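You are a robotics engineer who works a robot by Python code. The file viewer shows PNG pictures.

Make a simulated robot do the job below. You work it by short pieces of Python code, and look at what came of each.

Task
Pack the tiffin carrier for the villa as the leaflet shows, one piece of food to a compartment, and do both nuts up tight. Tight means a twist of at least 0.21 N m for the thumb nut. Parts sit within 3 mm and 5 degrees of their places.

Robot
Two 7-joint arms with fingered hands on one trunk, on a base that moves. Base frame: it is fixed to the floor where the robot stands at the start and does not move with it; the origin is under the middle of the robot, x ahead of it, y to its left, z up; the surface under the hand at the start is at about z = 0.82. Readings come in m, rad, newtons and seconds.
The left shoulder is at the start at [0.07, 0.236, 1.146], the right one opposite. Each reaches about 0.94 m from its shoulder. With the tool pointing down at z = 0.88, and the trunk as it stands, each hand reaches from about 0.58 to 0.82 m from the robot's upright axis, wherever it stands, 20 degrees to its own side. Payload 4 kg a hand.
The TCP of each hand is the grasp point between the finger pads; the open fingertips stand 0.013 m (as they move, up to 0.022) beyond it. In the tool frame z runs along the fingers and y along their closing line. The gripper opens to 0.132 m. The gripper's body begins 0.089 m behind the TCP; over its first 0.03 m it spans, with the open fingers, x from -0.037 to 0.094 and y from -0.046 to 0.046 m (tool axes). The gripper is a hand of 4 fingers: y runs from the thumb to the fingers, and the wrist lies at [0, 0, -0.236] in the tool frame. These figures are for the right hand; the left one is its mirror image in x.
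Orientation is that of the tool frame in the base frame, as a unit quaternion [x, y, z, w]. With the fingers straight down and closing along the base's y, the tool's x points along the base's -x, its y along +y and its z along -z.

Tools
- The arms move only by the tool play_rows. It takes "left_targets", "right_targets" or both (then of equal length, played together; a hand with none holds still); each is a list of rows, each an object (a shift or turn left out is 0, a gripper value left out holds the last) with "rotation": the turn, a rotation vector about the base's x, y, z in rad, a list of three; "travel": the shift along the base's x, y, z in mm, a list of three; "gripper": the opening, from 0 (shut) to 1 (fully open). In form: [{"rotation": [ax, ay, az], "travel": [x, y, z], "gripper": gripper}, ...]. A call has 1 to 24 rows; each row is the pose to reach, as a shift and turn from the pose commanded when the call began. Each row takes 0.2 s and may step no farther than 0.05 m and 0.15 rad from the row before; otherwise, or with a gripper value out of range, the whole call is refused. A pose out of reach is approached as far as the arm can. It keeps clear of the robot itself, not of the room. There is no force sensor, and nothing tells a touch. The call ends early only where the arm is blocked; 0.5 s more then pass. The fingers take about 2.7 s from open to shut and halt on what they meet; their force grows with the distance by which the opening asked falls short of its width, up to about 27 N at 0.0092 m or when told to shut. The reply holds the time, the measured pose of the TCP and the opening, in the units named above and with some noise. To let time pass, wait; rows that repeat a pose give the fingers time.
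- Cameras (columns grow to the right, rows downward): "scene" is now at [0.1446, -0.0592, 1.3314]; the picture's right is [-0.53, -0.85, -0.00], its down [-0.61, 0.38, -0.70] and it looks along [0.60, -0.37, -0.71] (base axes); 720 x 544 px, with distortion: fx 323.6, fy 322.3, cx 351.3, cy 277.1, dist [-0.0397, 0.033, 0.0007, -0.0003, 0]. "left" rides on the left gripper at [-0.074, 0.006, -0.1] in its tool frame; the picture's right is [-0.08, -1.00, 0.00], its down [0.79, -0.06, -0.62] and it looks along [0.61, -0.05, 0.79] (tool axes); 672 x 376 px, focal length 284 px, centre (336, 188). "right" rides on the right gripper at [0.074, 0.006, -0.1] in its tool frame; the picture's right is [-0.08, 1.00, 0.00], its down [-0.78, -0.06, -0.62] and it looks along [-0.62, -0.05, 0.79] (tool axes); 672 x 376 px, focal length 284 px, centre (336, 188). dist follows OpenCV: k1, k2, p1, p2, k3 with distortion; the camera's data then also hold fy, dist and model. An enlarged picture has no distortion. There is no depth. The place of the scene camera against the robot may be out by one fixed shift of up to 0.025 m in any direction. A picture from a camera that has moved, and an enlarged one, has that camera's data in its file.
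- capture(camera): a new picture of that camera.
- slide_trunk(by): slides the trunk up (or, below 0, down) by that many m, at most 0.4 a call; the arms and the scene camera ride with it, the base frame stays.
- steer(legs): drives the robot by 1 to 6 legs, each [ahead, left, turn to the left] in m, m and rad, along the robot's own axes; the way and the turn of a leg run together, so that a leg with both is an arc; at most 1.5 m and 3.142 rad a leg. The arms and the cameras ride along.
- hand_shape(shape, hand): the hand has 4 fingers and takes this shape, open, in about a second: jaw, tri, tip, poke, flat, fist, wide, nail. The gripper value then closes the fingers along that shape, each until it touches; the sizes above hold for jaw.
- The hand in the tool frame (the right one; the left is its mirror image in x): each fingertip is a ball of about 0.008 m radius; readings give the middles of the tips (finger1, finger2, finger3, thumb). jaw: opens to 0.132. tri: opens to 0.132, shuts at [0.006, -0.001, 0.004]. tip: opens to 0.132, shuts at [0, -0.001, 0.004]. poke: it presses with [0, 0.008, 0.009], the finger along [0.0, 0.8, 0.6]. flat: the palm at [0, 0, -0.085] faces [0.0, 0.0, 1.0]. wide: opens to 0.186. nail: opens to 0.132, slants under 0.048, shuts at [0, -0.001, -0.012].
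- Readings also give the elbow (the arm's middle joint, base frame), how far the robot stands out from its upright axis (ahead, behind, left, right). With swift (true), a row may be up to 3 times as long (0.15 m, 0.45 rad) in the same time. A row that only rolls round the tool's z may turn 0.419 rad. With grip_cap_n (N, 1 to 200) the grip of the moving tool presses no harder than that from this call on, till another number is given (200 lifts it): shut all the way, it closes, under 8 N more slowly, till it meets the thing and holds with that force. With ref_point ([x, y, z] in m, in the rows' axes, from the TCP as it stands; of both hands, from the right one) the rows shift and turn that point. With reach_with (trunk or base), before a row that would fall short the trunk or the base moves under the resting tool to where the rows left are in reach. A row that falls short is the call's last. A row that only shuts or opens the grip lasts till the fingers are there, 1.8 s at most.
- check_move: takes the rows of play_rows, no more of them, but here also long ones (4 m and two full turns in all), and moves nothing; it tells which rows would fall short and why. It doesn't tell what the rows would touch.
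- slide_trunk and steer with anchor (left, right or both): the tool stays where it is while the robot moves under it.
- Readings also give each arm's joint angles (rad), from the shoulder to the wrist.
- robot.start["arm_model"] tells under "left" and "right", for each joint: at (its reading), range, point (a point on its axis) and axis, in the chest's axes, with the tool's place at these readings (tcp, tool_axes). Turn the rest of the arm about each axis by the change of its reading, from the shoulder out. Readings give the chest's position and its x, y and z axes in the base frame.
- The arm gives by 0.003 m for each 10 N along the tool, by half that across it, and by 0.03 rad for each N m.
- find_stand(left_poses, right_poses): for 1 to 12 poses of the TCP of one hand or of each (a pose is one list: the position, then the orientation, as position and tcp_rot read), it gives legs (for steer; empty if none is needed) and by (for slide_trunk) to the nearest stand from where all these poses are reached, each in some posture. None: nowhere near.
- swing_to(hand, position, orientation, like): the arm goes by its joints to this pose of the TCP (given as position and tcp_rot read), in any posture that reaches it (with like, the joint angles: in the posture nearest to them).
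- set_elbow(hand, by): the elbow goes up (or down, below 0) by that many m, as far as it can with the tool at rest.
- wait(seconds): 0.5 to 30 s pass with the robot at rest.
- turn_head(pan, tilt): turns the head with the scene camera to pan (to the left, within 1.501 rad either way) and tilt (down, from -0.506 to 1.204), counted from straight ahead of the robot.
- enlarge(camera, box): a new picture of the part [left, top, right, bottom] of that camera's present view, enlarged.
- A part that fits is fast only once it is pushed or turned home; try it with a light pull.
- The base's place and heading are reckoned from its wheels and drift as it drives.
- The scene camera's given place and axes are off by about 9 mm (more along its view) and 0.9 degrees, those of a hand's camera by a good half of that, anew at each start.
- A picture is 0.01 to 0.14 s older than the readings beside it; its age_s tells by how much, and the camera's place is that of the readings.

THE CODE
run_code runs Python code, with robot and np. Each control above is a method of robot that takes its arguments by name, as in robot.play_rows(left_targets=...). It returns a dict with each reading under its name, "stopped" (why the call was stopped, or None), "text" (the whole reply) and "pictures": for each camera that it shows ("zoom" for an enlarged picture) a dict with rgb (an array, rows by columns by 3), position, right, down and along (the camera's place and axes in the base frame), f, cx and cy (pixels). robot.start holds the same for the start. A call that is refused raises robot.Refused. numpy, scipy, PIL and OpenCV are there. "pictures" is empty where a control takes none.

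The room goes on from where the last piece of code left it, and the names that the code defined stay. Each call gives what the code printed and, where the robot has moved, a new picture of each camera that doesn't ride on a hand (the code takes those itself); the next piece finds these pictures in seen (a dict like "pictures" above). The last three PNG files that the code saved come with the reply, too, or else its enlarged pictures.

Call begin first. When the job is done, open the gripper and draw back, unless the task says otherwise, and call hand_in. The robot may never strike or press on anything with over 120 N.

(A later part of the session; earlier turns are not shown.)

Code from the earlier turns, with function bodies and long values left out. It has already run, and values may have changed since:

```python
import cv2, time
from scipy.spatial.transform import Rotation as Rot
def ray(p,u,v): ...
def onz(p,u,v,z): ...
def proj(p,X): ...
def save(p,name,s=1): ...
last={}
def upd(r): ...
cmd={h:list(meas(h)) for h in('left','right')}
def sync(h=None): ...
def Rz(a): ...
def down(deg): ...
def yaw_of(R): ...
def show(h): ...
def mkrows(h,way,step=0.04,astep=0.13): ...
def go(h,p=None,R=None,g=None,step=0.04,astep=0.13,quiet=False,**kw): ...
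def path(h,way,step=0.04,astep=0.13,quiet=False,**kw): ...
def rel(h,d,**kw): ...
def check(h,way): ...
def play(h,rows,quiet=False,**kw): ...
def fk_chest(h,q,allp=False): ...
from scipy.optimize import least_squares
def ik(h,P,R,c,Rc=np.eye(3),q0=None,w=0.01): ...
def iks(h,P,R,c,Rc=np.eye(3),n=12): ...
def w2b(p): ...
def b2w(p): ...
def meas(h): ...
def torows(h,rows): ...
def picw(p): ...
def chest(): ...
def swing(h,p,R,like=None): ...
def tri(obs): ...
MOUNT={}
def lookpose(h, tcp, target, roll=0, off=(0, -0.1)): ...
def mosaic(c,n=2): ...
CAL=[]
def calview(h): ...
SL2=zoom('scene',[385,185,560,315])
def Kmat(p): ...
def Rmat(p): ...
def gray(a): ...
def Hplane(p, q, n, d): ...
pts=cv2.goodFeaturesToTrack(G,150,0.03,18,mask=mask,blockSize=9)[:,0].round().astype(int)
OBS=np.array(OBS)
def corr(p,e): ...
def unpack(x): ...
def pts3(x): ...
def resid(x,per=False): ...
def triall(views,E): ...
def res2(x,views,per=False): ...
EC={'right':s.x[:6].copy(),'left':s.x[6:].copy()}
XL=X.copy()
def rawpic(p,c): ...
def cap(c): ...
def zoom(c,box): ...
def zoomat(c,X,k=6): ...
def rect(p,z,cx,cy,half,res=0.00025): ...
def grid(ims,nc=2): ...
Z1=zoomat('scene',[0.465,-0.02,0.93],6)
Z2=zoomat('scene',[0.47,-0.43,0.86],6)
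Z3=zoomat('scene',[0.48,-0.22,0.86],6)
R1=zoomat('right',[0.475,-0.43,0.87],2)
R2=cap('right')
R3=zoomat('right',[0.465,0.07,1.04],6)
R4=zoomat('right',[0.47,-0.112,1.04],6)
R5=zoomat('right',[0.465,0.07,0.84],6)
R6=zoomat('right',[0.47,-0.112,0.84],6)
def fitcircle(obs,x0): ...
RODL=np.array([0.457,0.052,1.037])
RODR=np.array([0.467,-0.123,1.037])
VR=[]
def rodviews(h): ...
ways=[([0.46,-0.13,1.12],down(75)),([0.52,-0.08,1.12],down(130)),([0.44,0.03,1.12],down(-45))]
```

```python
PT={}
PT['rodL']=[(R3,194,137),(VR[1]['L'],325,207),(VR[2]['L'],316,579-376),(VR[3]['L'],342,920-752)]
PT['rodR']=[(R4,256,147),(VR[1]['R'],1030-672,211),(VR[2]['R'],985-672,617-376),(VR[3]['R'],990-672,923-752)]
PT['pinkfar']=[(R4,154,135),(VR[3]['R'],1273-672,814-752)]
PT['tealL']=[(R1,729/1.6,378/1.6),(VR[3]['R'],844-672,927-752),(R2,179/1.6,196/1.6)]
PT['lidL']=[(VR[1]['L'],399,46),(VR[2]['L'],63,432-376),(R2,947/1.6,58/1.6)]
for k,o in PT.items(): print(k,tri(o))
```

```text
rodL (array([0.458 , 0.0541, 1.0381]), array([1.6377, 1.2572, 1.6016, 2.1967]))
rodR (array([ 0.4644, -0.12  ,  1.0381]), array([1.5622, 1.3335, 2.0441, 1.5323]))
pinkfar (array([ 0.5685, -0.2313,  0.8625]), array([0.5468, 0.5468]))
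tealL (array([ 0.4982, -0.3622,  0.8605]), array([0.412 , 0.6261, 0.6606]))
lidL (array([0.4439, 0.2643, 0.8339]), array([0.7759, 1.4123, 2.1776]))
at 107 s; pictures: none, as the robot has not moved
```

```python
PT['rodL'].append((Z1,215/1.5,218/1.5)); PT['rodR'].append((Z1,1021/1.5,191/1.5))
PT['pinkfar'].append((Z3,533/1.5,104/1.5)); PT['tealL'].append((Z2,266/1.5,302/1.5))
PT['tealR']=[(Z2,951/1.5,542/1.5),(R1,223/1.6,99/1.6)]
PT['tealC']=[(Z2,577/1.5,438/1.5),(R1,499/1.6,237/1.6),(R2,76/1.6,158/1.6)]
PT['lidR']=[(Z1,122/1.5,631/1.5),(R5,442,64)]
PT['rodLb']=[(Z1,273/1.5,578/1.5),(R5,246,151)]
PT['rodRb']=[(Z1,913/1.5,552/1.5),(R6,299,158)]
PT['pinkC']=[(Z3,570/1.5,411/1.5),(R2,324/1.6,161/1.6)]
PT['pinknear']=[(Z3,637/1.5,717/1.5),(R2,272/1.6,47/1.6)]
SL2['nom']=(SL2['position'].copy(),Rmat(SL2).copy())
def BA(PT,leaf=True,sp=0.0006,sr=0.0012,verbose=True):
    obs=[]; names=list(PT); X0=[tri(PT[k])[0] for k in names]
    for j,k in enumerate(names):
        for p,u,v in PT[k]: obs.append((p,j,u,v,0.7))
    if leaf:
        for pi in range(0,len(pts),6):
            j=len(X0); X0.append(XL[pi]); obs.append((SL2,j,pts[pi,0]+.5,pts[pi,1]+.5,0.2))
            for o in OBS[OBS[:,1]==pi]: obs.append((CAL[int(o[0])],j,o[2],o[3],0.2))
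    views=[]; vi=[]
    for p,*_ in obs:
        for i,(c,pos,R) in enumerate(views):
            if c==p['cam'] and np.abs(pos-p['nom'][0]).max()<0.0004 and np.abs(R-p['nom'][1]).max()<0.0006: break
        else: views.append((p['cam'],*p['nom'])); i=len(views)-1
        vi.append(i)
    vi=np.array(vi); ci=np.array([['right','left','scene'].index(v[0]) for v in views]); nv=len(views)
    VP=np.array([v[1] for v in views]); VRm=Rot.from_matrix(np.array([v[2] for v in views]))
    pj=np.array([o[1] for o in obs]); xy=np.array([[(o[2]-o[0]['cx'])/o[0]['f'],(o[3]-o[0]['cy'])/o[0]['f']] for o in obs]); w=np.array([o[0]['f']/o[4] for o in obs])
    def f(x):
        E=x[:18].reshape(3,6); N=x[18:18+6*nv].reshape(nv,6); X=x[18+6*nv:].reshape(-1,3)
        P=VP+VRm.apply(E[ci,:3])+N[:,:3]; R=Rot.from_rotvec(N[:,3:])*VRm*Rot.from_rotvec(E[ci,3:])
        c=R[vi].inv().apply(X[pj]-P[vi]); r=(c[:,:2]/c[:,2:]-xy)*w[:,None]
        return np.r_[r.ravel(),(N/([sp]*3+[sr]*3)).ravel(),(E/([0.015]*3+[0.015]*3)).ravel()]
    x0=np.r_[EC['right'],EC['left'],EC['scene'],np.zeros(6*nv),np.ravel(X0)]
    s=least_squares(f,x0,method='lm'); x=s.x
    cov=np.linalg.inv(s.jac.T@s.jac); sd=np.sqrt(np.diag(cov))
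    E=x[:18].reshape(3,6); N=x[18:18+6*nv].reshape(nv,6); X=x[18+6*nv:].reshape(-1,3)
    if verbose:
        for i,k in enumerate(['right','left','scene']): print(k,E[i,:3]*1000,np.degrees(E[i,3:]),'sd',np.round(sd[6*i:6*i+3]*1000,1),np.round(np.degrees(sd[6*i+3:6*i+6]),2))
        print('view noise rms',N[:,:3].std(0)*1000,np.degrees(N[:,3:].std(0)),'img rms',s.fun[:2*len(obs)].std())
        for j,k in enumerate(names): print(k,X[j],np.round(np.abs(s.fun[:2*len(obs)].reshape(-1,2)[pj==j]).max(),1))
    return E,N,views,dict(zip(names,X))
E,N,views,XP=BA(PT)
for v,n in zip(views,N): print(v[0],np.round(n[:3]*1000,2),np.round(np.degrees(n[3:]),3))
```

```text
right [2.661  0.8199 6.2399] [ 0.0164 -0.8658 -0.4636] sd [0.3 0.3 0.5] [0.04 0.03 0.04]
left [ 5.2133  0.2739 -2.652 ] [ 0.1429 -0.1027 -0.5089] sd [0.4 0.4 0.6] [0.04 0.04 0.05]
scene [ 9.5963 -4.9804 11.572 ] [-1.1449  0.4273 -0.0786] sd [0.9 0.9 1.2] [0.09 0.08 0.08]
view noise rms [0.3691 0.4536 0.4781] [0.0332 0.0346 0.0356] img rms 0.20379450522739428
rodL [0.4569 0.0551 1.0398] 0.6
rodR [ 0.4638 -0.1206  1.0398] 1.1
pinkfar [ 0.5688 -0.2315  0.8632] 0.5
tealL [ 0.4973 -0.3615  0.8634] 0.7
lidL [0.4422 0.2703 0.8296] 1.2
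tealR [ 0.4292 -0.5231  0.8647] 0.2
tealC [ 0.4633 -0.4426  0.85  ] 1.0
lidR [0.4439 0.0964 0.8257] 0.1
rodLb [0.4581 0.0559 0.8275] 0.4
rodRb [ 0.4641 -0.1207  0.8308] 0.1
pinkC [ 0.4807 -0.2306  0.8496] 0.8
pinknear [ 0.3924 -0.229   0.8654] 1.1
right [-0.37  0.58  0.02] [-0.037 -0.004  0.084]
right [-0.49  0.22 -0.33] [-0.069 -0.002  0.03 ]
right [-0.17 -0.55 -0.09] [-0.032  0.031  0.029]
right [ 0.56 -0.88 -0.05] [ 0.023 -0.022 -0.059]
scene [ 0.02 -0.02 -0.01] [-0.002  0.007 -0.001]
right [ 0.13 -0.11  0.1 ] [-0.004 -0.012 -0.014]
right [-0.34 -0.18  0.33] [ 0.034 -0.029  0.001]
right [-0.35 -0.08  0.41] [-0.016 -0.015  0.013]
right [ 0.27 -0.52  0.19] [-0.014 -0.022  0.039]
right [-0.22 -0.37 -1.01] [-0.049  0.055 -0.049]
right [ 0.4  -0.1   0.22] [ 0.048 -0.05  -0.037]
right [ 0.01  0.18 -0.01] [-0.036  0.004  0.02 ]
right [-0.61 -0.19  0.27] [ 0.007 -0.04   0.045]
right [ 0.56  0.71 -0.74] [ 0.011  0.091 -0.018]
right [-0.21 -0.11 -0.18] [0.03  0.03  0.019]
right [-0.55  0.09  0.37] [ 0.03  -0.024 -0.012]
left [ 0.05  0.82 -0.48] [ 0.013 -0.016  0.065]
left [ 0.67 -0.35  0.16] [-0.018 -0.026  0.045]
left [ 0.39 -0.09  0.35] [0.044 0.021 0.013]
left [ 0.49 -0.07 -0.47] [ 0.036  0.007 -0.001]
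left [-0.46  1.04  1.42] [-0.003 -0.06   0.017]
left [-0.04 -0.15  0.42] [-0.05  -0.005 -0.055]
left [ 0.07  0.68 -0.61] [0.047 0.029 0.015]
left [ 0.22 -0.07 -0.47] [-0.043  0.044 -0.021]
left [-0.04 -0.49  0.17] [-0.008 -0.047 -0.029]
at 107 s; pictures: none, as the robot has not moved
```

```python
EC={'right':E[0].copy(),'left':E[1].copy(),'scene':E[2].copy()}
def recorr(p):
    q=dict(p); q['position']=p['nom'][0]; q['right'],q['down'],q['along']=p['nom'][1].T; return corr(q,EC[p['cam']])
dd=[];nn=[]
for m in CAL:
    i=[k for k,v in enumerate(views) if np.abs(v[1]-m['nom'][0]).max()<0.0004][0]
    t,R=m['tcp']; tm,Rm=MOUNT[m['cam']]
    # effect at the leaflet centre
    Xc=XL.mean(0); loc=m['nom'][1].T@(Xc-m['nom'][0])
    a=(t+R.apply(tm)+R.as_matrix()@Rm@loc)-Xc
    b=N[i,:3]+np.cross(N[i,3:],Xc-m['nom'][0]); dd.append(a); nn.append(b)
dd=np.array(dd);nn=np.array(nn); print('alpha',(dd*nn).sum()/(dd*dd).sum(),dd.std()*1000,nn.std()*1000)
Z1,Z2,Z3,R1,R2=[recorr(p) for p in(Z1,Z2,Z3,R1,R2)]
print(fitcircle([(Z2,np.array([(520,153),(916,520),(720,690),(324,330),(700,205),(480,607),(850,350)])/1.5),(R1,np.array([(246,210),(750,210),(500,474),(358,0),(640,0),(683,398)])/1.6)],[0.47,-0.43,0.88,0.075]))
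save(grid([rect(Z2,0.870,0.4633,-0.4425,0.1),rect(R1,0.870,0.4633,-0.4425,0.1)]),'a.png')
save(grid([rect(recorr(p),z,x,y,0.008,0.00005) for p,z,x,y in[(VR[1]['R'],1.0398,0.4638,-0.1206),(VR[3]['L'],1.0398,0.4569,0.0551),(Z2,0.864,0.4292,-0.5231),(R5,0.826,0.4439,0.0964)]],4),'b.png')
```

```text
alpha 0.28579532443196826 1.1416625853182616 0.6015360549853637
(array([ 0.463 , -0.4418,  0.872 ,  0.0748]), array([ 0.9037,  1.0071, -0.5367, -0.5162,  0.0466, -0.3331, -2.3141,  0.5716, -0.5721,  0.001 ,  0.4436,  0.7312,  0.5674]))
at 107 s; pictures: a.png, b.png
```

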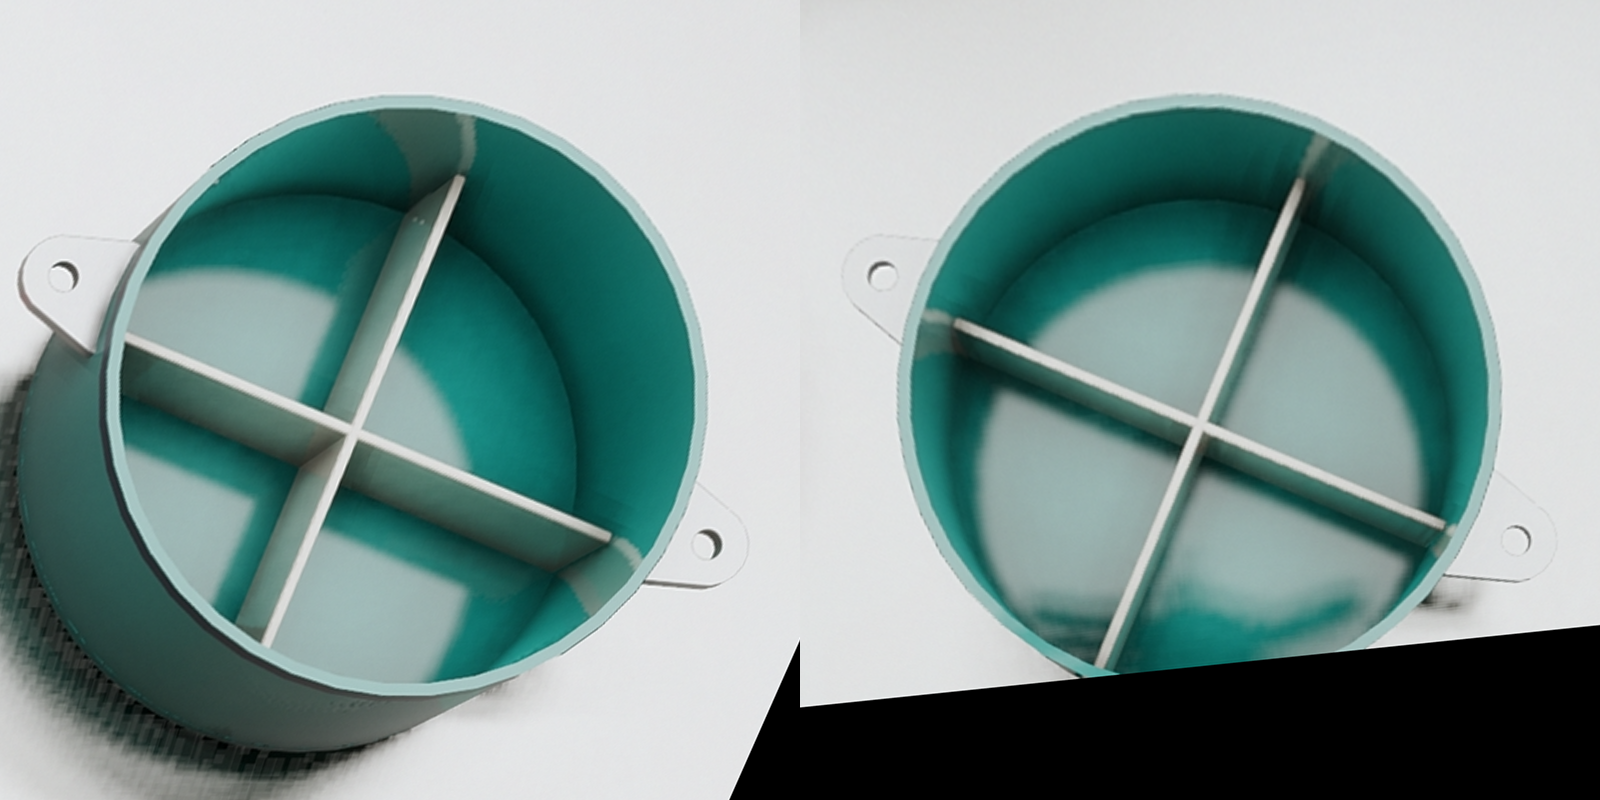

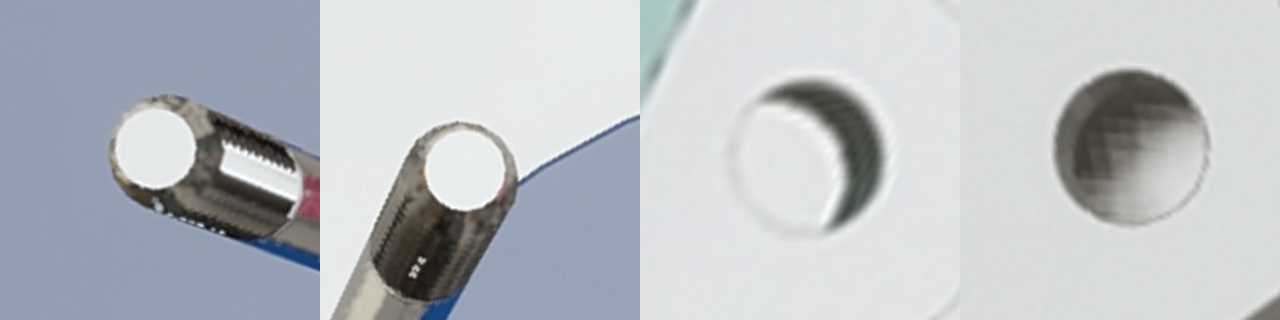

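```python
RODL=XP['rodL'].copy(); RODR=XP['rodR'].copy()
TEAL=np.array([0.4632,-0.4424]); TEALA=np.degrees(np.arctan2(*(XP['tealL']-XP['tealR'])[[1,0]])); print(TEALA)
path('right',[([0.45,-0.1,1.14],down(10)),([0.46,-0.3,1.12],down(22)),([*TEAL,0.99],down(TEALA-45))])
def shape(h,s):
    r=upd(robot.hand_shape(shape=s,hand=h)); print(h,s,last[h+'_grip_width'],last[h+'_fingertips']); return r
def grip(h,g,n=1,quiet=False,**kw):
    r=play(h,[(cmd[h][0],cmd[h][1],g)]*n,True,**kw)
    if not quiet: print(h,'g',g,'w',last[h+'_grip_width'],last[h+'_fingertips'])
    return r
shape('right','wide')
for g in(0.9,0.8,0.75,1.0): grip('right',g)
save(cap('right'),'a.png',1.5); save(zoomat('scene',[*TEAL,1.0],3),'b.png')
```

```text
67.14984382286768
right pos [ 0.4645 -0.4419  0.9927] err mm [1.3 0.5 2.7] rot err deg [-0.18 -0.18  0.09] yaw 22.2 w 0.1319 t 111.9
right wide 0.1838 [[0.0236, 0.1002, -0.0122], [-0.0007, 0.1011, -0.0116], [-0.0228, 0.1002, -0.012], [0.0005, -0.102, -0.0153]]
right g 0.9 w 0.1672 [[0.0221, 0.0909, -0.006], [0.0, 0.0912, -0.0056], [-0.0227, 0.0911, -0.0063], [-0.0004, -0.0907, -0.0062]]
right g 0.8 w 0.1464 [[0.0233, 0.0821, 0.0], [0.0001, 0.0831, 0.0005], [-0.0226, 0.0841, 0.0004], [-0.0003, -0.0836, -0.0011]]
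right g 0.75 w 0.1395 [[0.0234, 0.078, 0.0035], [-0.0001, 0.0788, 0.0031], [-0.0229, 0.0775, 0.0037], [-0.0002, -0.0792, 0.0023]]
right g 1.0 w 0.1848 [[0.0229, 0.101, -0.0124], [-0.0003, 0.1012, -0.0126], [-0.0223, 0.1003, -0.012], [-0.0004, -0.1019, -0.0164]]
at 118 s; pictures: scene, a.png, b.png
```

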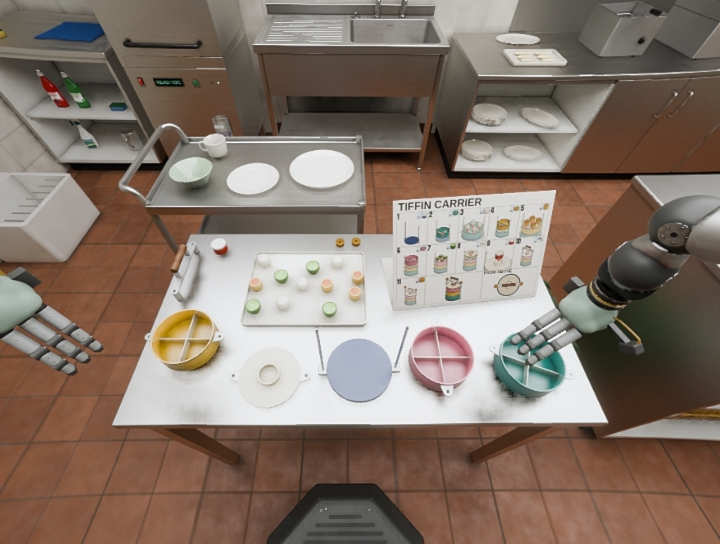

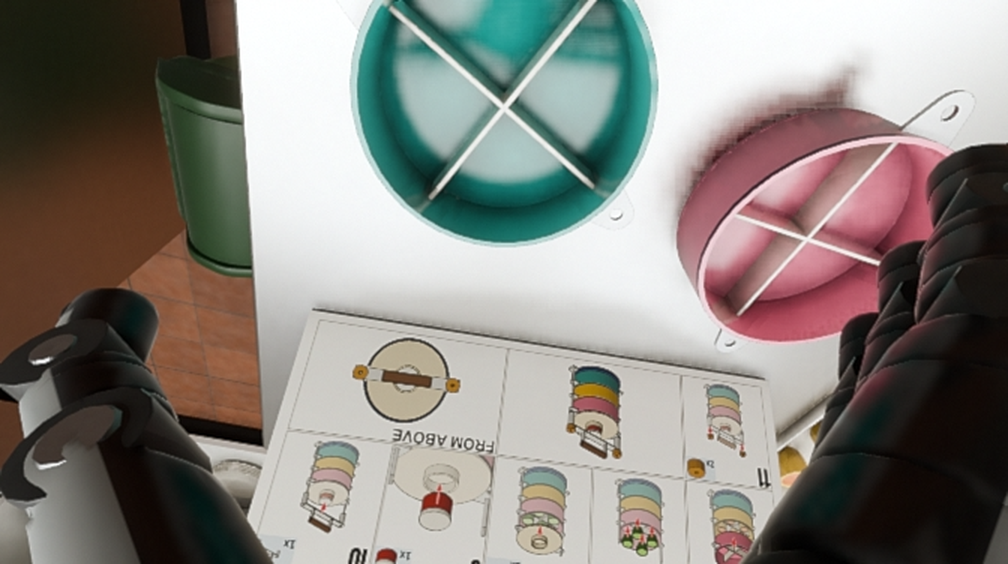

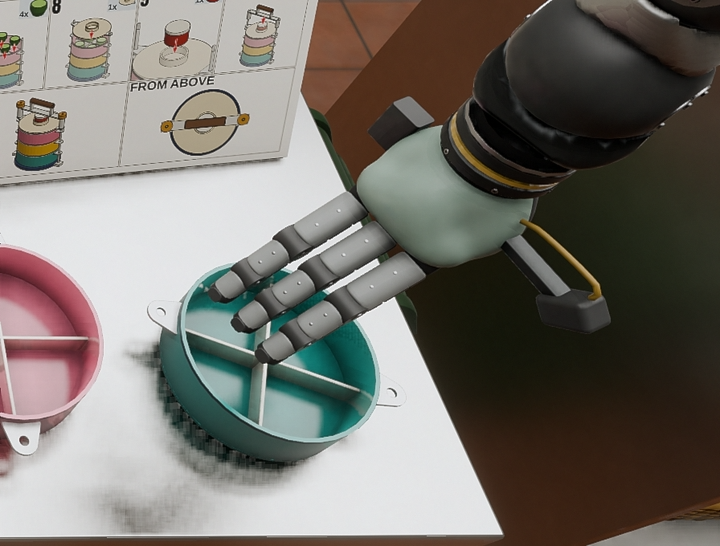

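```python
def hand(h,p=None):
    # hand pose from the hand camera's reading
    p=p or cap(h); pos,Rc=p['nom']; tm,Rm=MOUNT[h]; R=Rot.from_matrix(Rc@Rm.T); return pos-R.apply(tm),R
go('right',[0.48,-0.22,1.1],down(90))
Rl=lookpose('left',[0.5,0.12,1.2],np.array([0.48,-0.22,1.19]),0,off=(0,-0.15))
print(Rl.as_matrix())
Rl=Rot.from_rotvec([np.radians(-58),0,0])*down(90)
print(Rl.as_matrix(), Rl.apply(MOUNT['left'][1][:,2]),Rl.apply(MOUNT['left'][0]))
Rl=Rot.from_rotvec([np.radians(-58),0,0])*down(90)
for R_ in (Rl,Rot.from_rotvec([np.radians(-58),0,0])*down(-90),Rot.from_rotvec([np.radians(-110),0,0])*down(90)):
    print(R_.apply(MOUNT['left'][1][:,2]),R_.apply(MOUNT['left'][0]))
```

```text
right pos [ 0.4801 -0.2203  1.0982] err mm [ 0.1 -0.3 -1.8] rot err deg [ 0.11 -0.23  0.03] yaw 90.0 w 0.185 t 120.7
[[ 0.7499 -0.4718 -0.4638]
 [-0.5094  0.0355 -0.8598]
 [ 0.4221  0.881  -0.2137]]
[[-0.     -1.      0.    ]
 [-0.5299  0.     -0.848 ]
 [ 0.848  -0.     -0.5299]] [ 0.0475 -0.9934  0.104 ] [-0.006   0.124  -0.0098]
[ 0.0475 -0.9934  0.104 ] [-0.006   0.124  -0.0098]
[-0.0475 -0.3421 -0.9385] [0.006  0.0456 0.1157]
[ 0.0475 -0.5297  0.8469] [-0.006   0.0687 -0.1037]
at 121 s; pictures: scene
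```

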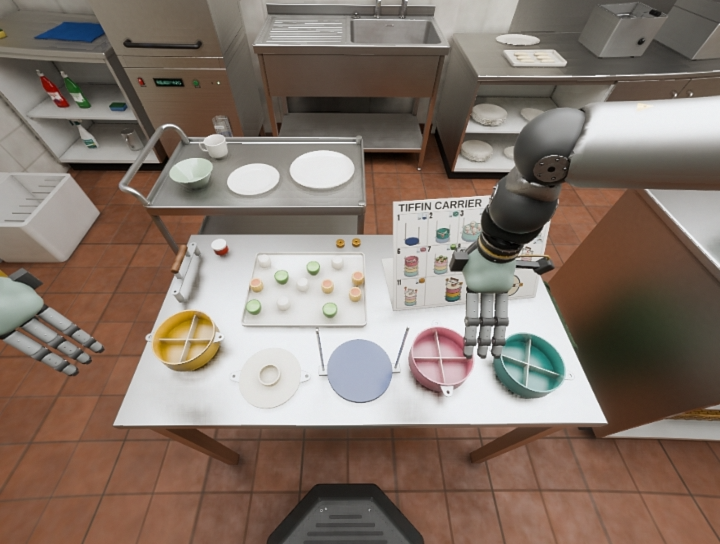

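```python
Rl=Rot.from_rotvec([np.radians(-64),0,0])*down(90)
w=[([0.5,0.35,1.16],down(120)),([0.48,0.08,1.2],Rl)]
t=check('left',w); print(t); assert 'every row' in t
path('left',w)
def toolview(p,h,axis,res=0.0004):
    t,R=hand(h); a=np.arange(-0.13,0.13,res); b=np.arange(-0.27,0.03,res)
    Bz,Aa=np.meshgrid(b,a,indexing='ij'); P=np.zeros(Aa.shape+(3,)); P[...,axis]=Aa; P[...,2]=Bz
    uv=proj(p,R.apply(P.reshape(-1,3))+t)-0.5
    im=cv2.remap(p['rgb'],uv[:,0].reshape(Aa.shape).astype(np.float32),uv[:,1].reshape(Aa.shape).astype(np.float32),cv2.INTER_CUBIC)
    ov=im.copy()
    for k in range(-12,13,2):
        x=int((k*0.01+0.13)/res); cv2.line(ov,(x,0),(x,im.shape[0]),(255,0,0) if k else (0,0,255),1); cv2.putText(im,str(k*10),(x-12,im.shape[0]-4),0,0.35,(0,255,255),1)
    for k in range(-26,3,2):
        y=int((k*0.01+0.27)/res); cv2.line(ov,(0,y),(im.shape[1],y),(255,0,0) if k else (0,0,255),1); cv2.putText(im,str(k*10),(2,y),0,0.35,(0,255,255),1)
    return cv2.addWeighted(im,0.7,ov,0.3,0)
def hview(h,other):
    t,R=hand(h); return zoomat(other,t+R.apply([0,0,-0.12]),1.4)
grip('right',0.81)
v1=toolview(hview('right','left'),'right',1)
shape('right','tip'); grip('right',0.35)
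v2=toolview(hview('right','left'),'right',1)
save(grid([v1,v2]),'a.png')
go('right',None,down(0))
v3=toolview(hview('right','left'),'right',0)
shape('right','tri'); grip('right',0.35)
v4=toolview(hview('right','left'),'right',0)
save(grid([v3,v4]),'b.png')
```

```text
every row is in reach
left fingertips at the last pose, as now bent (base frame): [[0.407, -0.278, 1.179], [0.404, -0.288, 1.2], [0.402, -0.298, 1.22], [0.549, -0.327, 1.2]]
left pos [0.4789 0.084  1.2044] err mm [-1.1  4.   4.4] rot err deg [-0.03 -0.11 -0.18] yaw 89.8 w 0.132 t 124.2
right g 0.81 w 0.1517 [[0.0225, 0.0827, -0.0013], [0.0, 0.0837, -0.0009], [-0.0229, 0.0832, -0.0008], [-0.0003, -0.0851, -0.002]]
right tip 0.1313 [[0.0229, 0.1006, -0.0126], [-0.0005, 0.0744, 0.0051], [-0.0235, 0.1005, -0.0113], [0.0003, -0.0755, 0.0048]]
right g 0.35 w 0.047 [[0.0233, 0.1023, -0.0128], [-0.0002, 0.031, 0.0049], [-0.0227, 0.0993, -0.0098], [-0.001, -0.0328, 0.0042]]
right pos [ 0.4806 -0.2199  1.1007] err mm [0.6 0.1 0.7] rot err deg [-0.23 -0.03  0.07] yaw 0.1 w 0.0471 t 132.8
right tri 0.132 [[0.0222, 0.0756, 0.0054], [-0.0005, 0.0741, 0.0058], [-0.023, 0.1035, -0.013], [0.0003, -0.0719, 0.0055]]
right g 0.35 w 0.0463 [[0.0236, 0.0312, 0.0047], [-0.0002, 0.0309, 0.0055], [-0.023, 0.1035, -0.013], [0.0007, -0.0334, 0.0047]]
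at 136 s; pictures: scene, a.png, b.png
```

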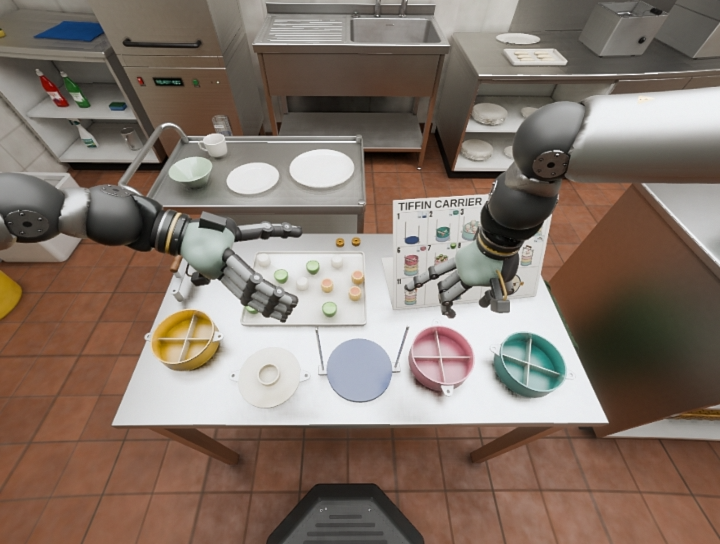

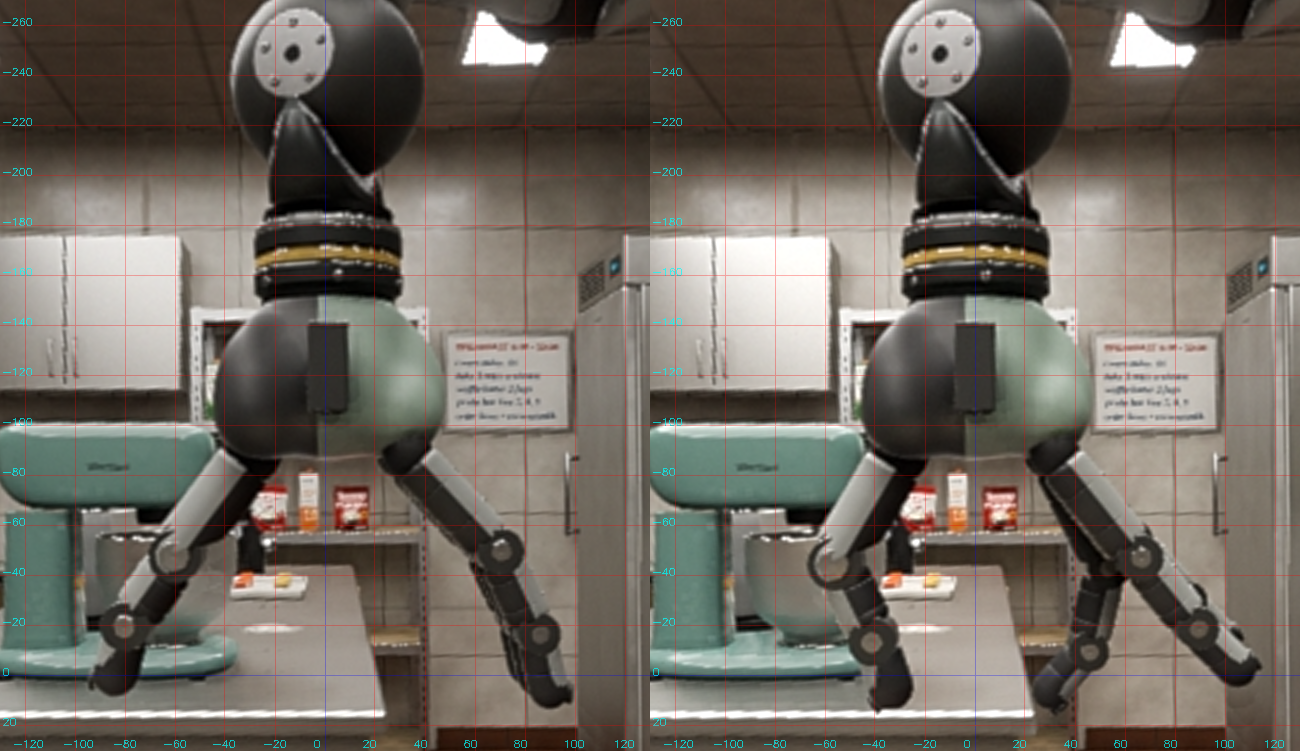

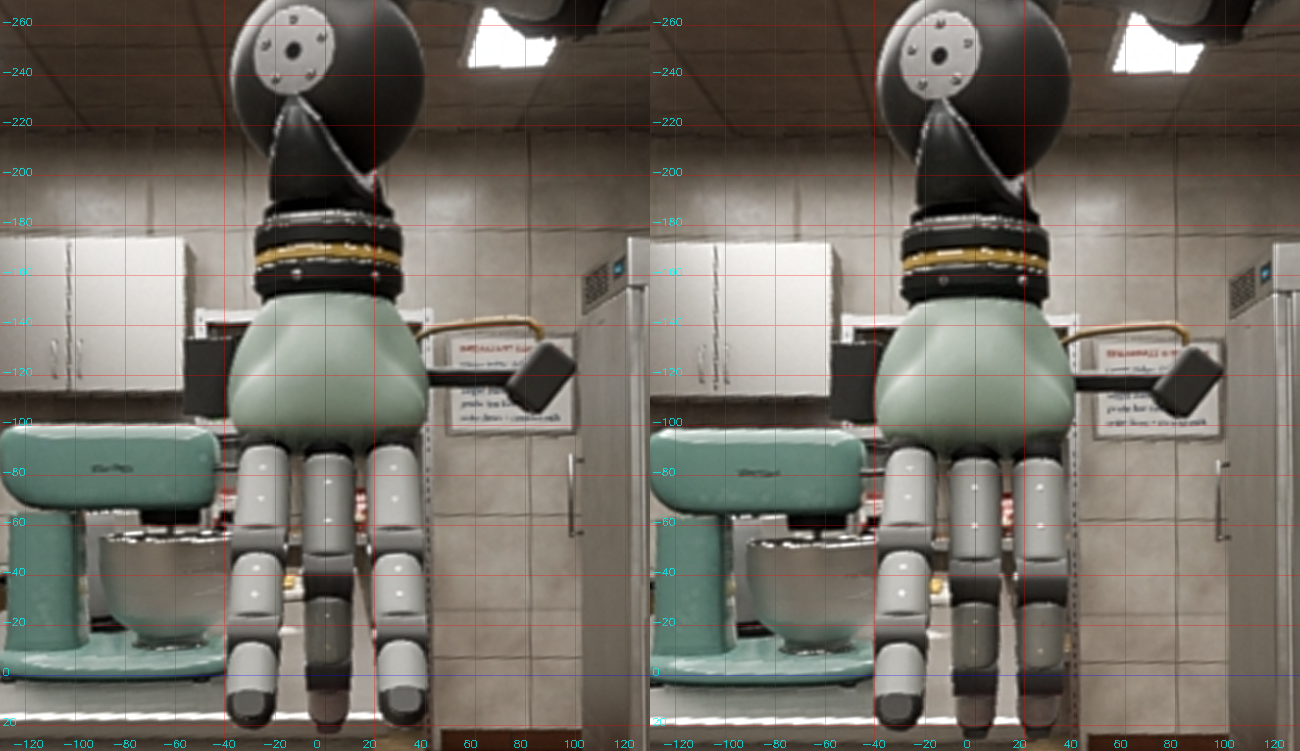

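```python
go('right',None,down(90))
def toolview2(h,other,axis=1,res=0.0002,ar=(-0.08,0.12),br=(-0.1,0.02)):
    t,R=hand(h); p=zoomat(other,t+R.apply([0,0.02,-0.04]),3.2)
    a=np.arange(*ar,res); b=np.arange(*br,res)
    Bz,Aa=np.meshgrid(b,a,indexing='ij'); P=np.zeros(Aa.shape+(3,)); P[...,axis]=Aa; P[...,2]=Bz
    uv=proj(p,R.apply(P.reshape(-1,3))+t)-0.5
    im=cv2.remap(p['rgb'],uv[:,0].reshape(Aa.shape).astype(np.float32),uv[:,1].reshape(Aa.shape).astype(np.float32),cv2.INTER_CUBIC)
    im=(255*(im/255.)**0.6).astype(np.uint8); ov=im.copy()
    for k in range(int(round(ar[0]*100)),int(round(ar[1]*100))+1):
        x=int(round((k*0.01-ar[0])/res)); cv2.line(ov,(x,0),(x,im.shape[0]),(255,0,0) if k else (0,0,255),1); cv2.putText(im,str(k*10),(x-12,im.shape[0]-4),0,0.4,(0,0,255),1)
    for k in range(int(round(br[0]*100)),int(round(br[1]*100))+1):
        y=int(round((k*0.01-br[0])/res)); cv2.line(ov,(0,y),(im.shape[1],y),(255,0,0) if k else (0,0,255),1); cv2.putText(im,str(k*10),(2,y),0,0.4,(0,0,255),1)
    return cv2.addWeighted(im,0.7,ov,0.3,0)
shape('right','tip'); grip('right',0.3); v1=toolview2('right','left')
grip('right',0.2); v2=toolview2('right','left')
save(grid([v1,v2],1),'a.png')
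shape('right','jaw'); grip('right',0.15); v3=toolview2('right','left')
shape('right','wide'); grip('right',0.81); v4=toolview2('right','left',ar=(-0.1,0.1))
save(grid([v3,v4],1),'b.png')
grip('right',1.0)
ZF=zoomat('scene',[0.75,0.1,0.84],4.5); save(ZF,'c.png',1.5)
```

```text
right pos [ 0.4808 -0.2196  1.1008] err mm [0.8 0.4 0.8] rot err deg [0.14 0.18 0.19] yaw 90.2 w 0.0462 t 139.3
right tip 0.1316 [[0.0239, 0.0963, -0.0072], [0.0, 0.073, 0.0062], [-0.0238, 0.1015, -0.0109], [0.0, -0.0719, 0.0056]]
right g 0.3 w 0.0393 [[0.0232, 0.1018, -0.0113], [0.0001, 0.0272, 0.0053], [-0.0227, 0.0998, -0.01], [-0.0004, -0.0299, 0.003]]
right g 0.2 w 0.0268 [[0.0232, 0.1019, -0.0112], [0.0003, 0.0195, 0.0049], [-0.0232, 0.0986, -0.009], [0.0, -0.0231, 0.004]]
right jaw 0.1224 [[0.0228, 0.0729, 0.0065], [-0.0005, 0.0716, 0.0048], [-0.023, 0.0746, 0.0049], [0.0002, -0.0715, 0.0053]]
right g 0.15 w 0.0208 [[0.0228, 0.0178, 0.0053], [0.0001, 0.0176, 0.0048], [-0.0227, 0.0172, 0.0049], [-0.0002, -0.0199, 0.0023]]
right wide 0.15 [[0.0224, 0.0986, -0.0108], [-0.0003, 0.0976, -0.0074], [-0.0231, 0.0954, -0.0077], [-0.0001, -0.0967, -0.0097]]
right g 0.81 w 0.1485 [[0.0233, 0.083, -0.0003], [0.0, 0.0829, -0.0004], [-0.0227, 0.0833, 0.0006], [0.0, -0.0833, -0.0009]]
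right g 1.0 w 0.185 [[0.0226, 0.1004, -0.0126], [-0.0004, 0.1011, -0.0115], [-0.023, 0.1016, -0.0124], [0.0001, -0.1022, -0.016]]
at 152 s; pictures: scene, a.png, b.png, c.png
```

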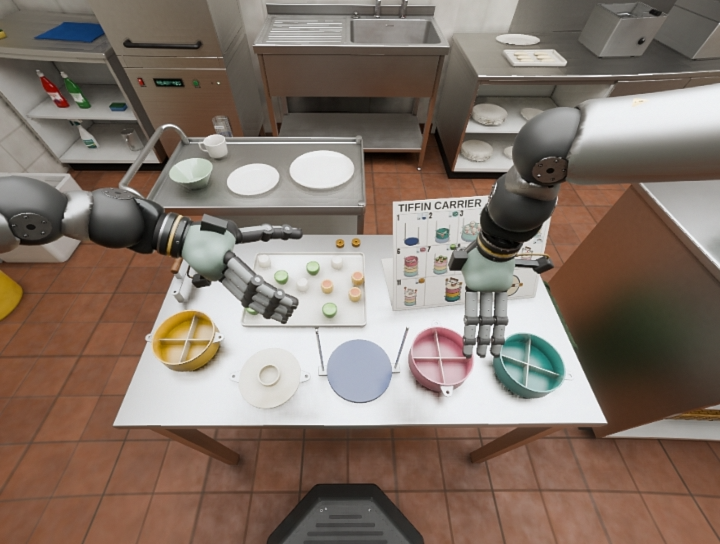

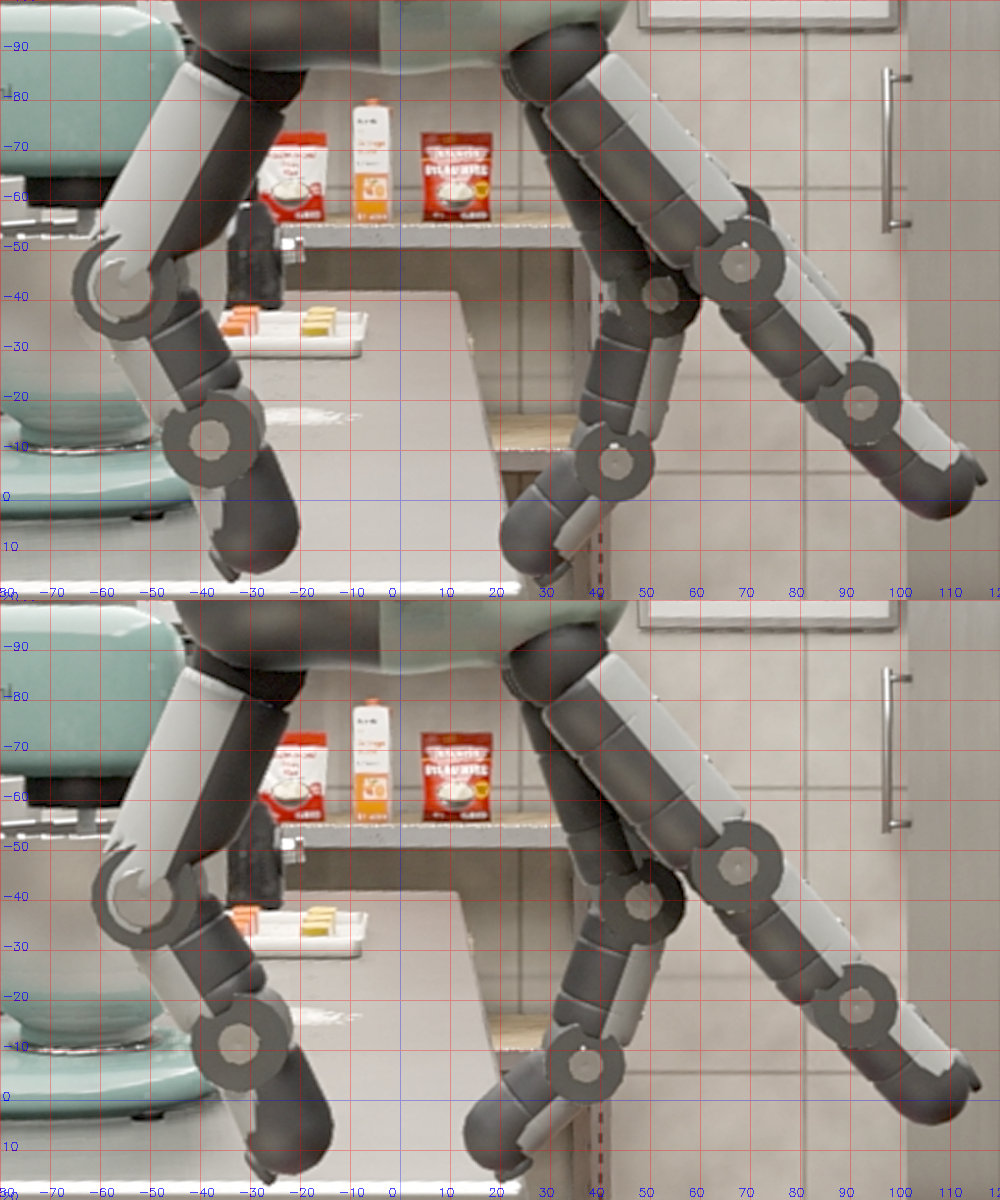

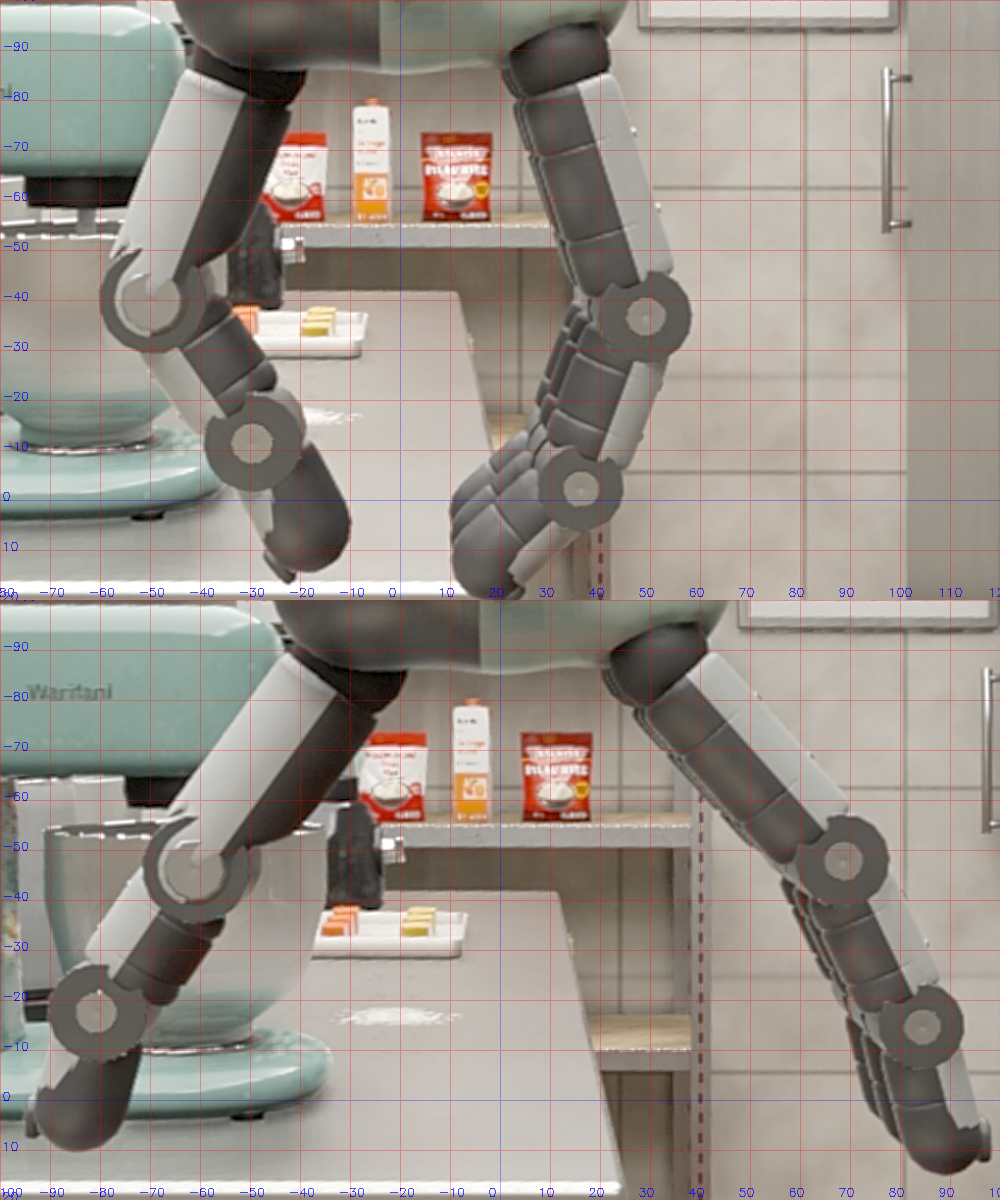

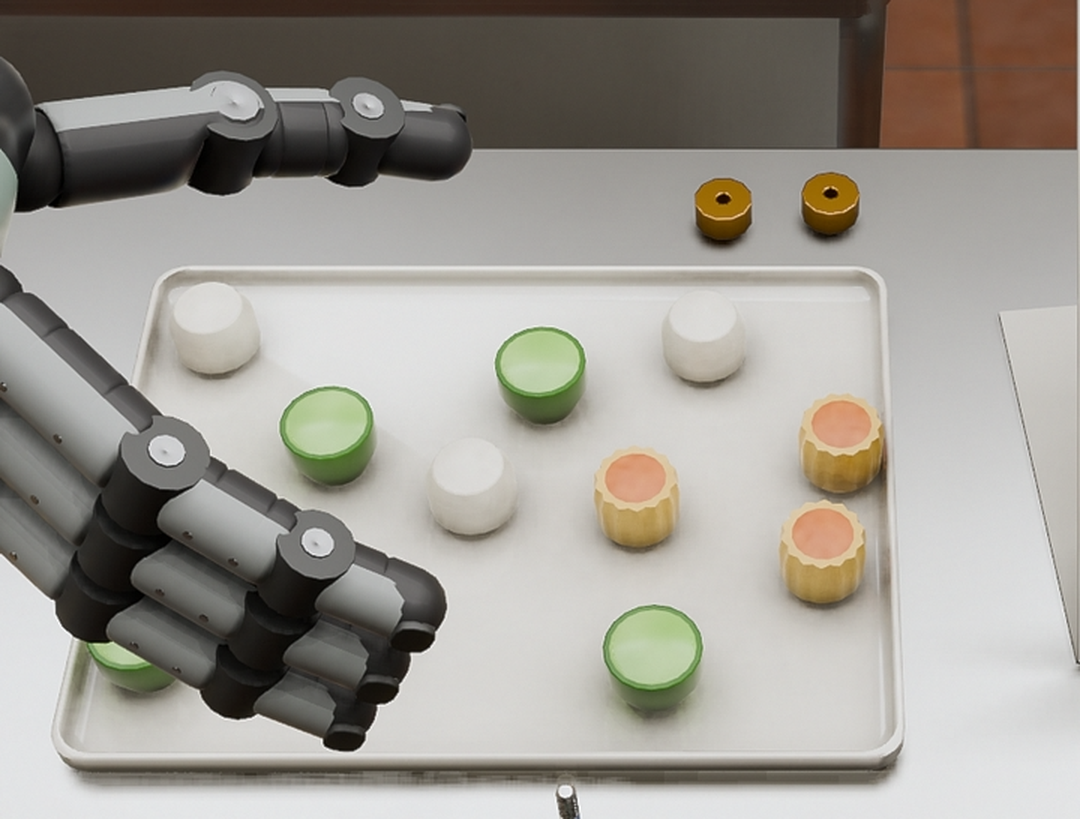

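```python
path('left',[([0.5,0.35,1.16],down(120)),([0.42,0.5,1.08],down(150))])
def best(h,wait=0.5):
    if wait: upd(robot.wait(seconds=wait))
    t,R=hand(h); t2,R2_=meas(h)
    return t+0.28*(t2-t), Rot.from_rotvec(0.25*(R2_*R.inv()).as_rotvec())*R
def fine(h,p=None,R=None,tol=0.0009,atol=0.25,n=2,quiet=False,**kw):
    p=cmd[h][0].copy() if p is None else np.array(p,float); R=cmd[h][1] if R is None else R
    go(h,p,R,quiet=True,**kw)
    for i in range(n+1):
        t,Rm=best(h); e=t-p; a=np.degrees((Rm*R.inv()).as_rotvec())
        if i==n or (np.linalg.norm(e)<tol and np.linalg.norm(a)<atol): break
        cmd[h]=[t,Rm]; go(h,p,R,quiet=True)
    if not quiet: print(h,'at',t,'err',np.round(e*1000,1),np.round(a,2),'it',i)
    return t,Rm
Rp=down(TEALA-45)
path('right',[([0.47,-0.35,1.05],down(50)),([*TEAL,0.95],Rp)])
fine('right',[*TEAL,0.90],Rp)
fine('right',[*TEAL,0.863],Rp,step=0.02)
save(cap('right'),'a.png',1.5); save(zoomat('scene',[*TEAL,0.89],4),'b.png')
```

```text
left pos [0.4175 0.5012 1.0822] err mm [-2.5  1.2  2.2] rot err deg [0.26 0.2  0.08] yaw 150.1 w 0.132 t 155.6
right pos [ 0.4631 -0.4418  0.9504] err mm [-0.1  0.6  0.4] rot err deg [0.  0.  0.2] yaw 22.4 w 0.185 t 158.7
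right at [ 0.4623 -0.443   0.9005] err [-0.9 -0.6  0.5] [-0.02 -0.16 -0.28] it 2
right at [ 0.4636 -0.4433  0.8633] err [ 0.4 -0.9  0.3] [ 0.43  0.13 -0.33] it 2
at 165 s; pictures: scene, a.png, b.png
```

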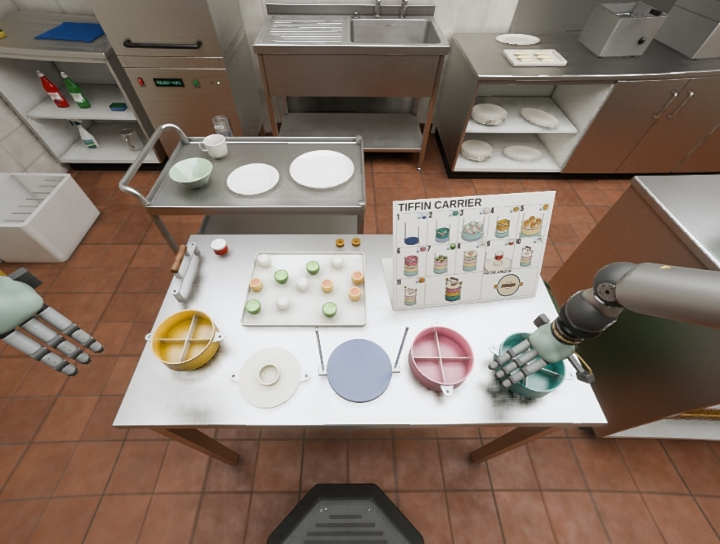

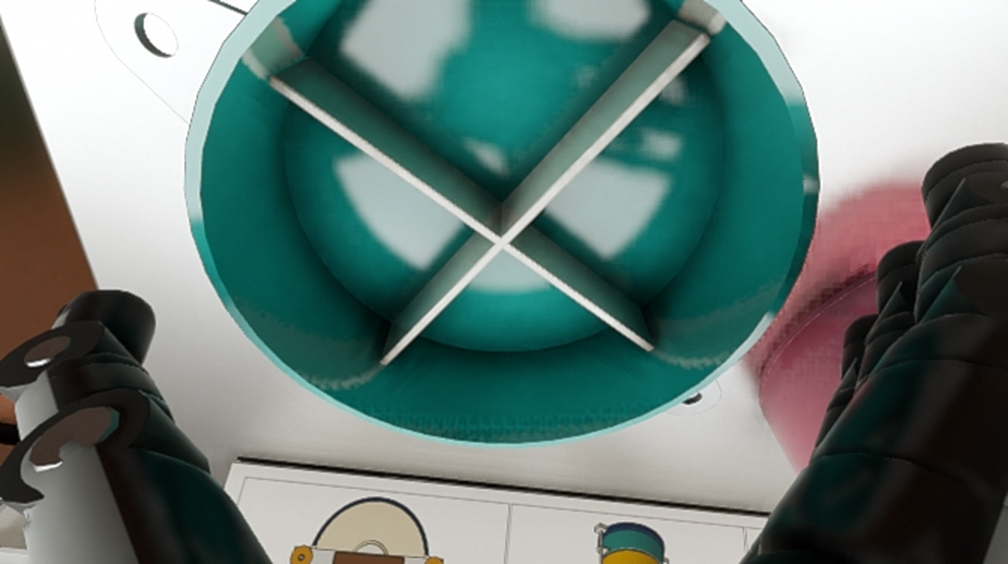

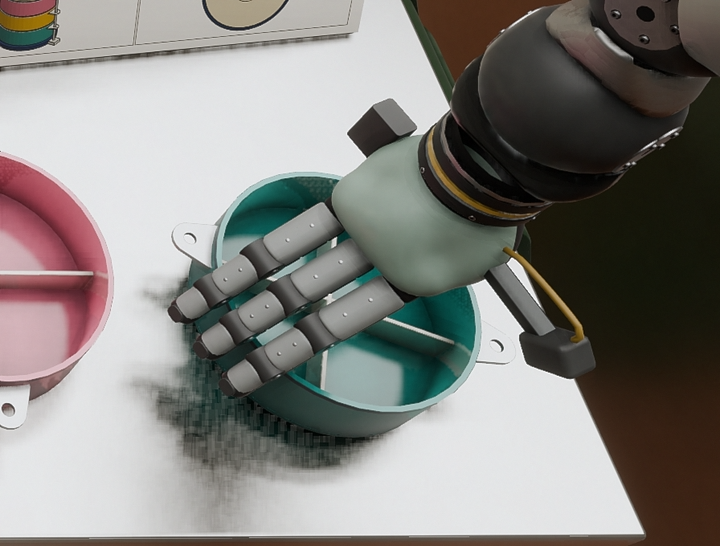

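```python
from scipy.ndimage import map_coordinates
from scipy.optimize import minimize
def circ(c,r,n,a0=0,a1=360):
    a=np.radians(np.linspace(a0,a1,n,endpoint=False)); P=np.c_[c[0]+r*np.cos(a),c[1]+r*np.sin(a),np.full(n,c[2])]
    return P,np.c_[-np.sin(a),np.cos(a),0*a]
def line(a,b,n):
    a=np.array(a,float);b=np.array(b,float); return a+np.linspace(0,1,n)[:,None]*(b-a),np.tile((b-a)/np.linalg.norm(b-a),(n,1))
def cat(L): return np.concatenate([l[0] for l in L]),np.concatenate([l[1] for l in L])
TD=dict(ro=0.0748,ri=0.0718,ze=-0.008,zd=-0.022,td=0.0012,re=0.088)
def tiermodel(d=None):
    d=d or TD; L=[circ([0,0,0],d['ro'],160),circ([0,0,0],d['ri'],160)]
    for s in(1,-1):
        L.append(circ([s*d['re'],0,d['ze']],0.004,40))
        for t in(1,-1):
            L.append(line([s*0.005,t*d['td'],d['zd']],[s*0.06,t*d['td'],d['zd']],20)); L.append(line([t*d['td'],s*0.005,d['zd']],[t*d['td'],s*0.06,d['zd']],20))
    return cat(L)
def grads(p,sig):
    key='g%.1f'%sig
    if key not in p:
        b=cv2.GaussianBlur(p['rgb'].astype(np.float32),(0,0),sig)
        p[key]=np.dstack([cv2.Sobel(b,cv2.CV_32F,1,0,ksize=1),cv2.Sobel(b,cv2.CV_32F,0,1,ksize=1)])*sig*0.5
    return p[key]
def samp(G,uv):
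    x=np.clip(uv[:,0]-0.5,0,G.shape[1]-1.001); y=np.clip(uv[:,1]-0.5,0,G.shape[0]-1.001); i=x.astype(int); j=y.astype(int); a=(x-i)[:,None]; b=(y-j)[:,None]
    return G[j,i]*(1-a)*(1-b)+G[j,i+1]*a*(1-b)+G[j+1,i]*(1-a)*b+G[j+1,i+1]*a*b
def escore(p,P,T,sig,ok=None):
    uv=proj(p,P); t=proj(p,P+T*1e-4)-uv; t/=np.linalg.norm(t,axis=1)[:,None]+1e-12
    g=samp(grads(p,sig),uv); v=np.linalg.norm(-g[:,:3]*t[:,1:2]+g[:,3:]*t[:,0:1],axis=1)
    v=np.log1p((v/6)**2)
    return v.sum() if ok is None else v[ok].sum()
def inside(p,P,m=8):
    uv=proj(p,P); H,W=p['rgb'].shape[:2]; return (uv[:,0]>m)&(uv[:,0]<W-m)&(uv[:,1]>m)&(uv[:,1]<H-m)
def fitpose(pics,model,t0,R0,dof=(0,1,2,3,4,5),sigs=(4,2,1.2),L=0.08):
    P,T=model; dof=list(dof); x=np.zeros(6)
    def pose(x): return t0+x[:3]*1e-3,Rot.from_rotvec(x[3:]*1e-3/L)*R0
    for sig in sigs:
        t,R=pose(x); oks=[inside(p,R.apply(P)+t) for p in pics]
        def f(y):
            xx=x.copy(); xx[dof]=y; t,R=pose(xx); M=R.as_matrix(); PP=P@M.T+t; TT=T@M.T
            return -sum(escore(p,PP,TT,sig,ok) for p,ok in zip(pics,oks))
        y0=x[dof]; s=minimize(f,y0,method='Nelder-Mead',options=dict(initial_simplex=np.vstack([y0,y0+np.eye(len(dof))*sig*0.25]),xatol=0.01,fatol=0.01,maxfev=1500))
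        x[dof]=s.x
    t,R=pose(x); return t,R,-s.fun
def overlay(p,model,t,R,col=(255,0,0),im=None):
    im=p['rgb'].copy() if im is None else im
    for u,v in proj(p,R.apply(model[0])+t):
        if abs(u)<1e4 and abs(v)<1e4: cv2.circle(im,(int((u-.5)*16),int((v-.5)*16)),16,col,-1,cv2.LINE_AA,4)
    return im
def pr(n,t,R): print(n,np.round(t*1000,2),'rotvec deg',np.round(np.degrees(R.as_rotvec()),2))
M0=mosaic('right',2)
t0=time.time()
TM=tiermodel()
for nm,p in(('M0',M0),('R1',R1),('Z2',Z2)):
    t,R,sc=fitpose([p],TM,np.array([*TEAL,0.872]),Rz(np.radians(TEALA)),dof=(0,1,2,5)); pr(nm,t,R); print(sc)
    if nm=='M0': tM,RM=t,R
print(time.time()-t0)
save(overlay(M0,TM,tM,RM),'a.png')
```

```text
M0 [ 463.46 -442.58  873.74] rotvec deg [ 0.   0.  67.3]
1632.530485959246
R1 [ 463.39 -442.37  872.32] rotvec deg [ 0.    0.   67.35]
1785.5477307154429
Z2 [ 463.1  -442.45  872.89] rotvec deg [ 0.   0.  67.4]
2033.7314784990754
1.9313023090362549
at 165 s; pictures: a.png
```

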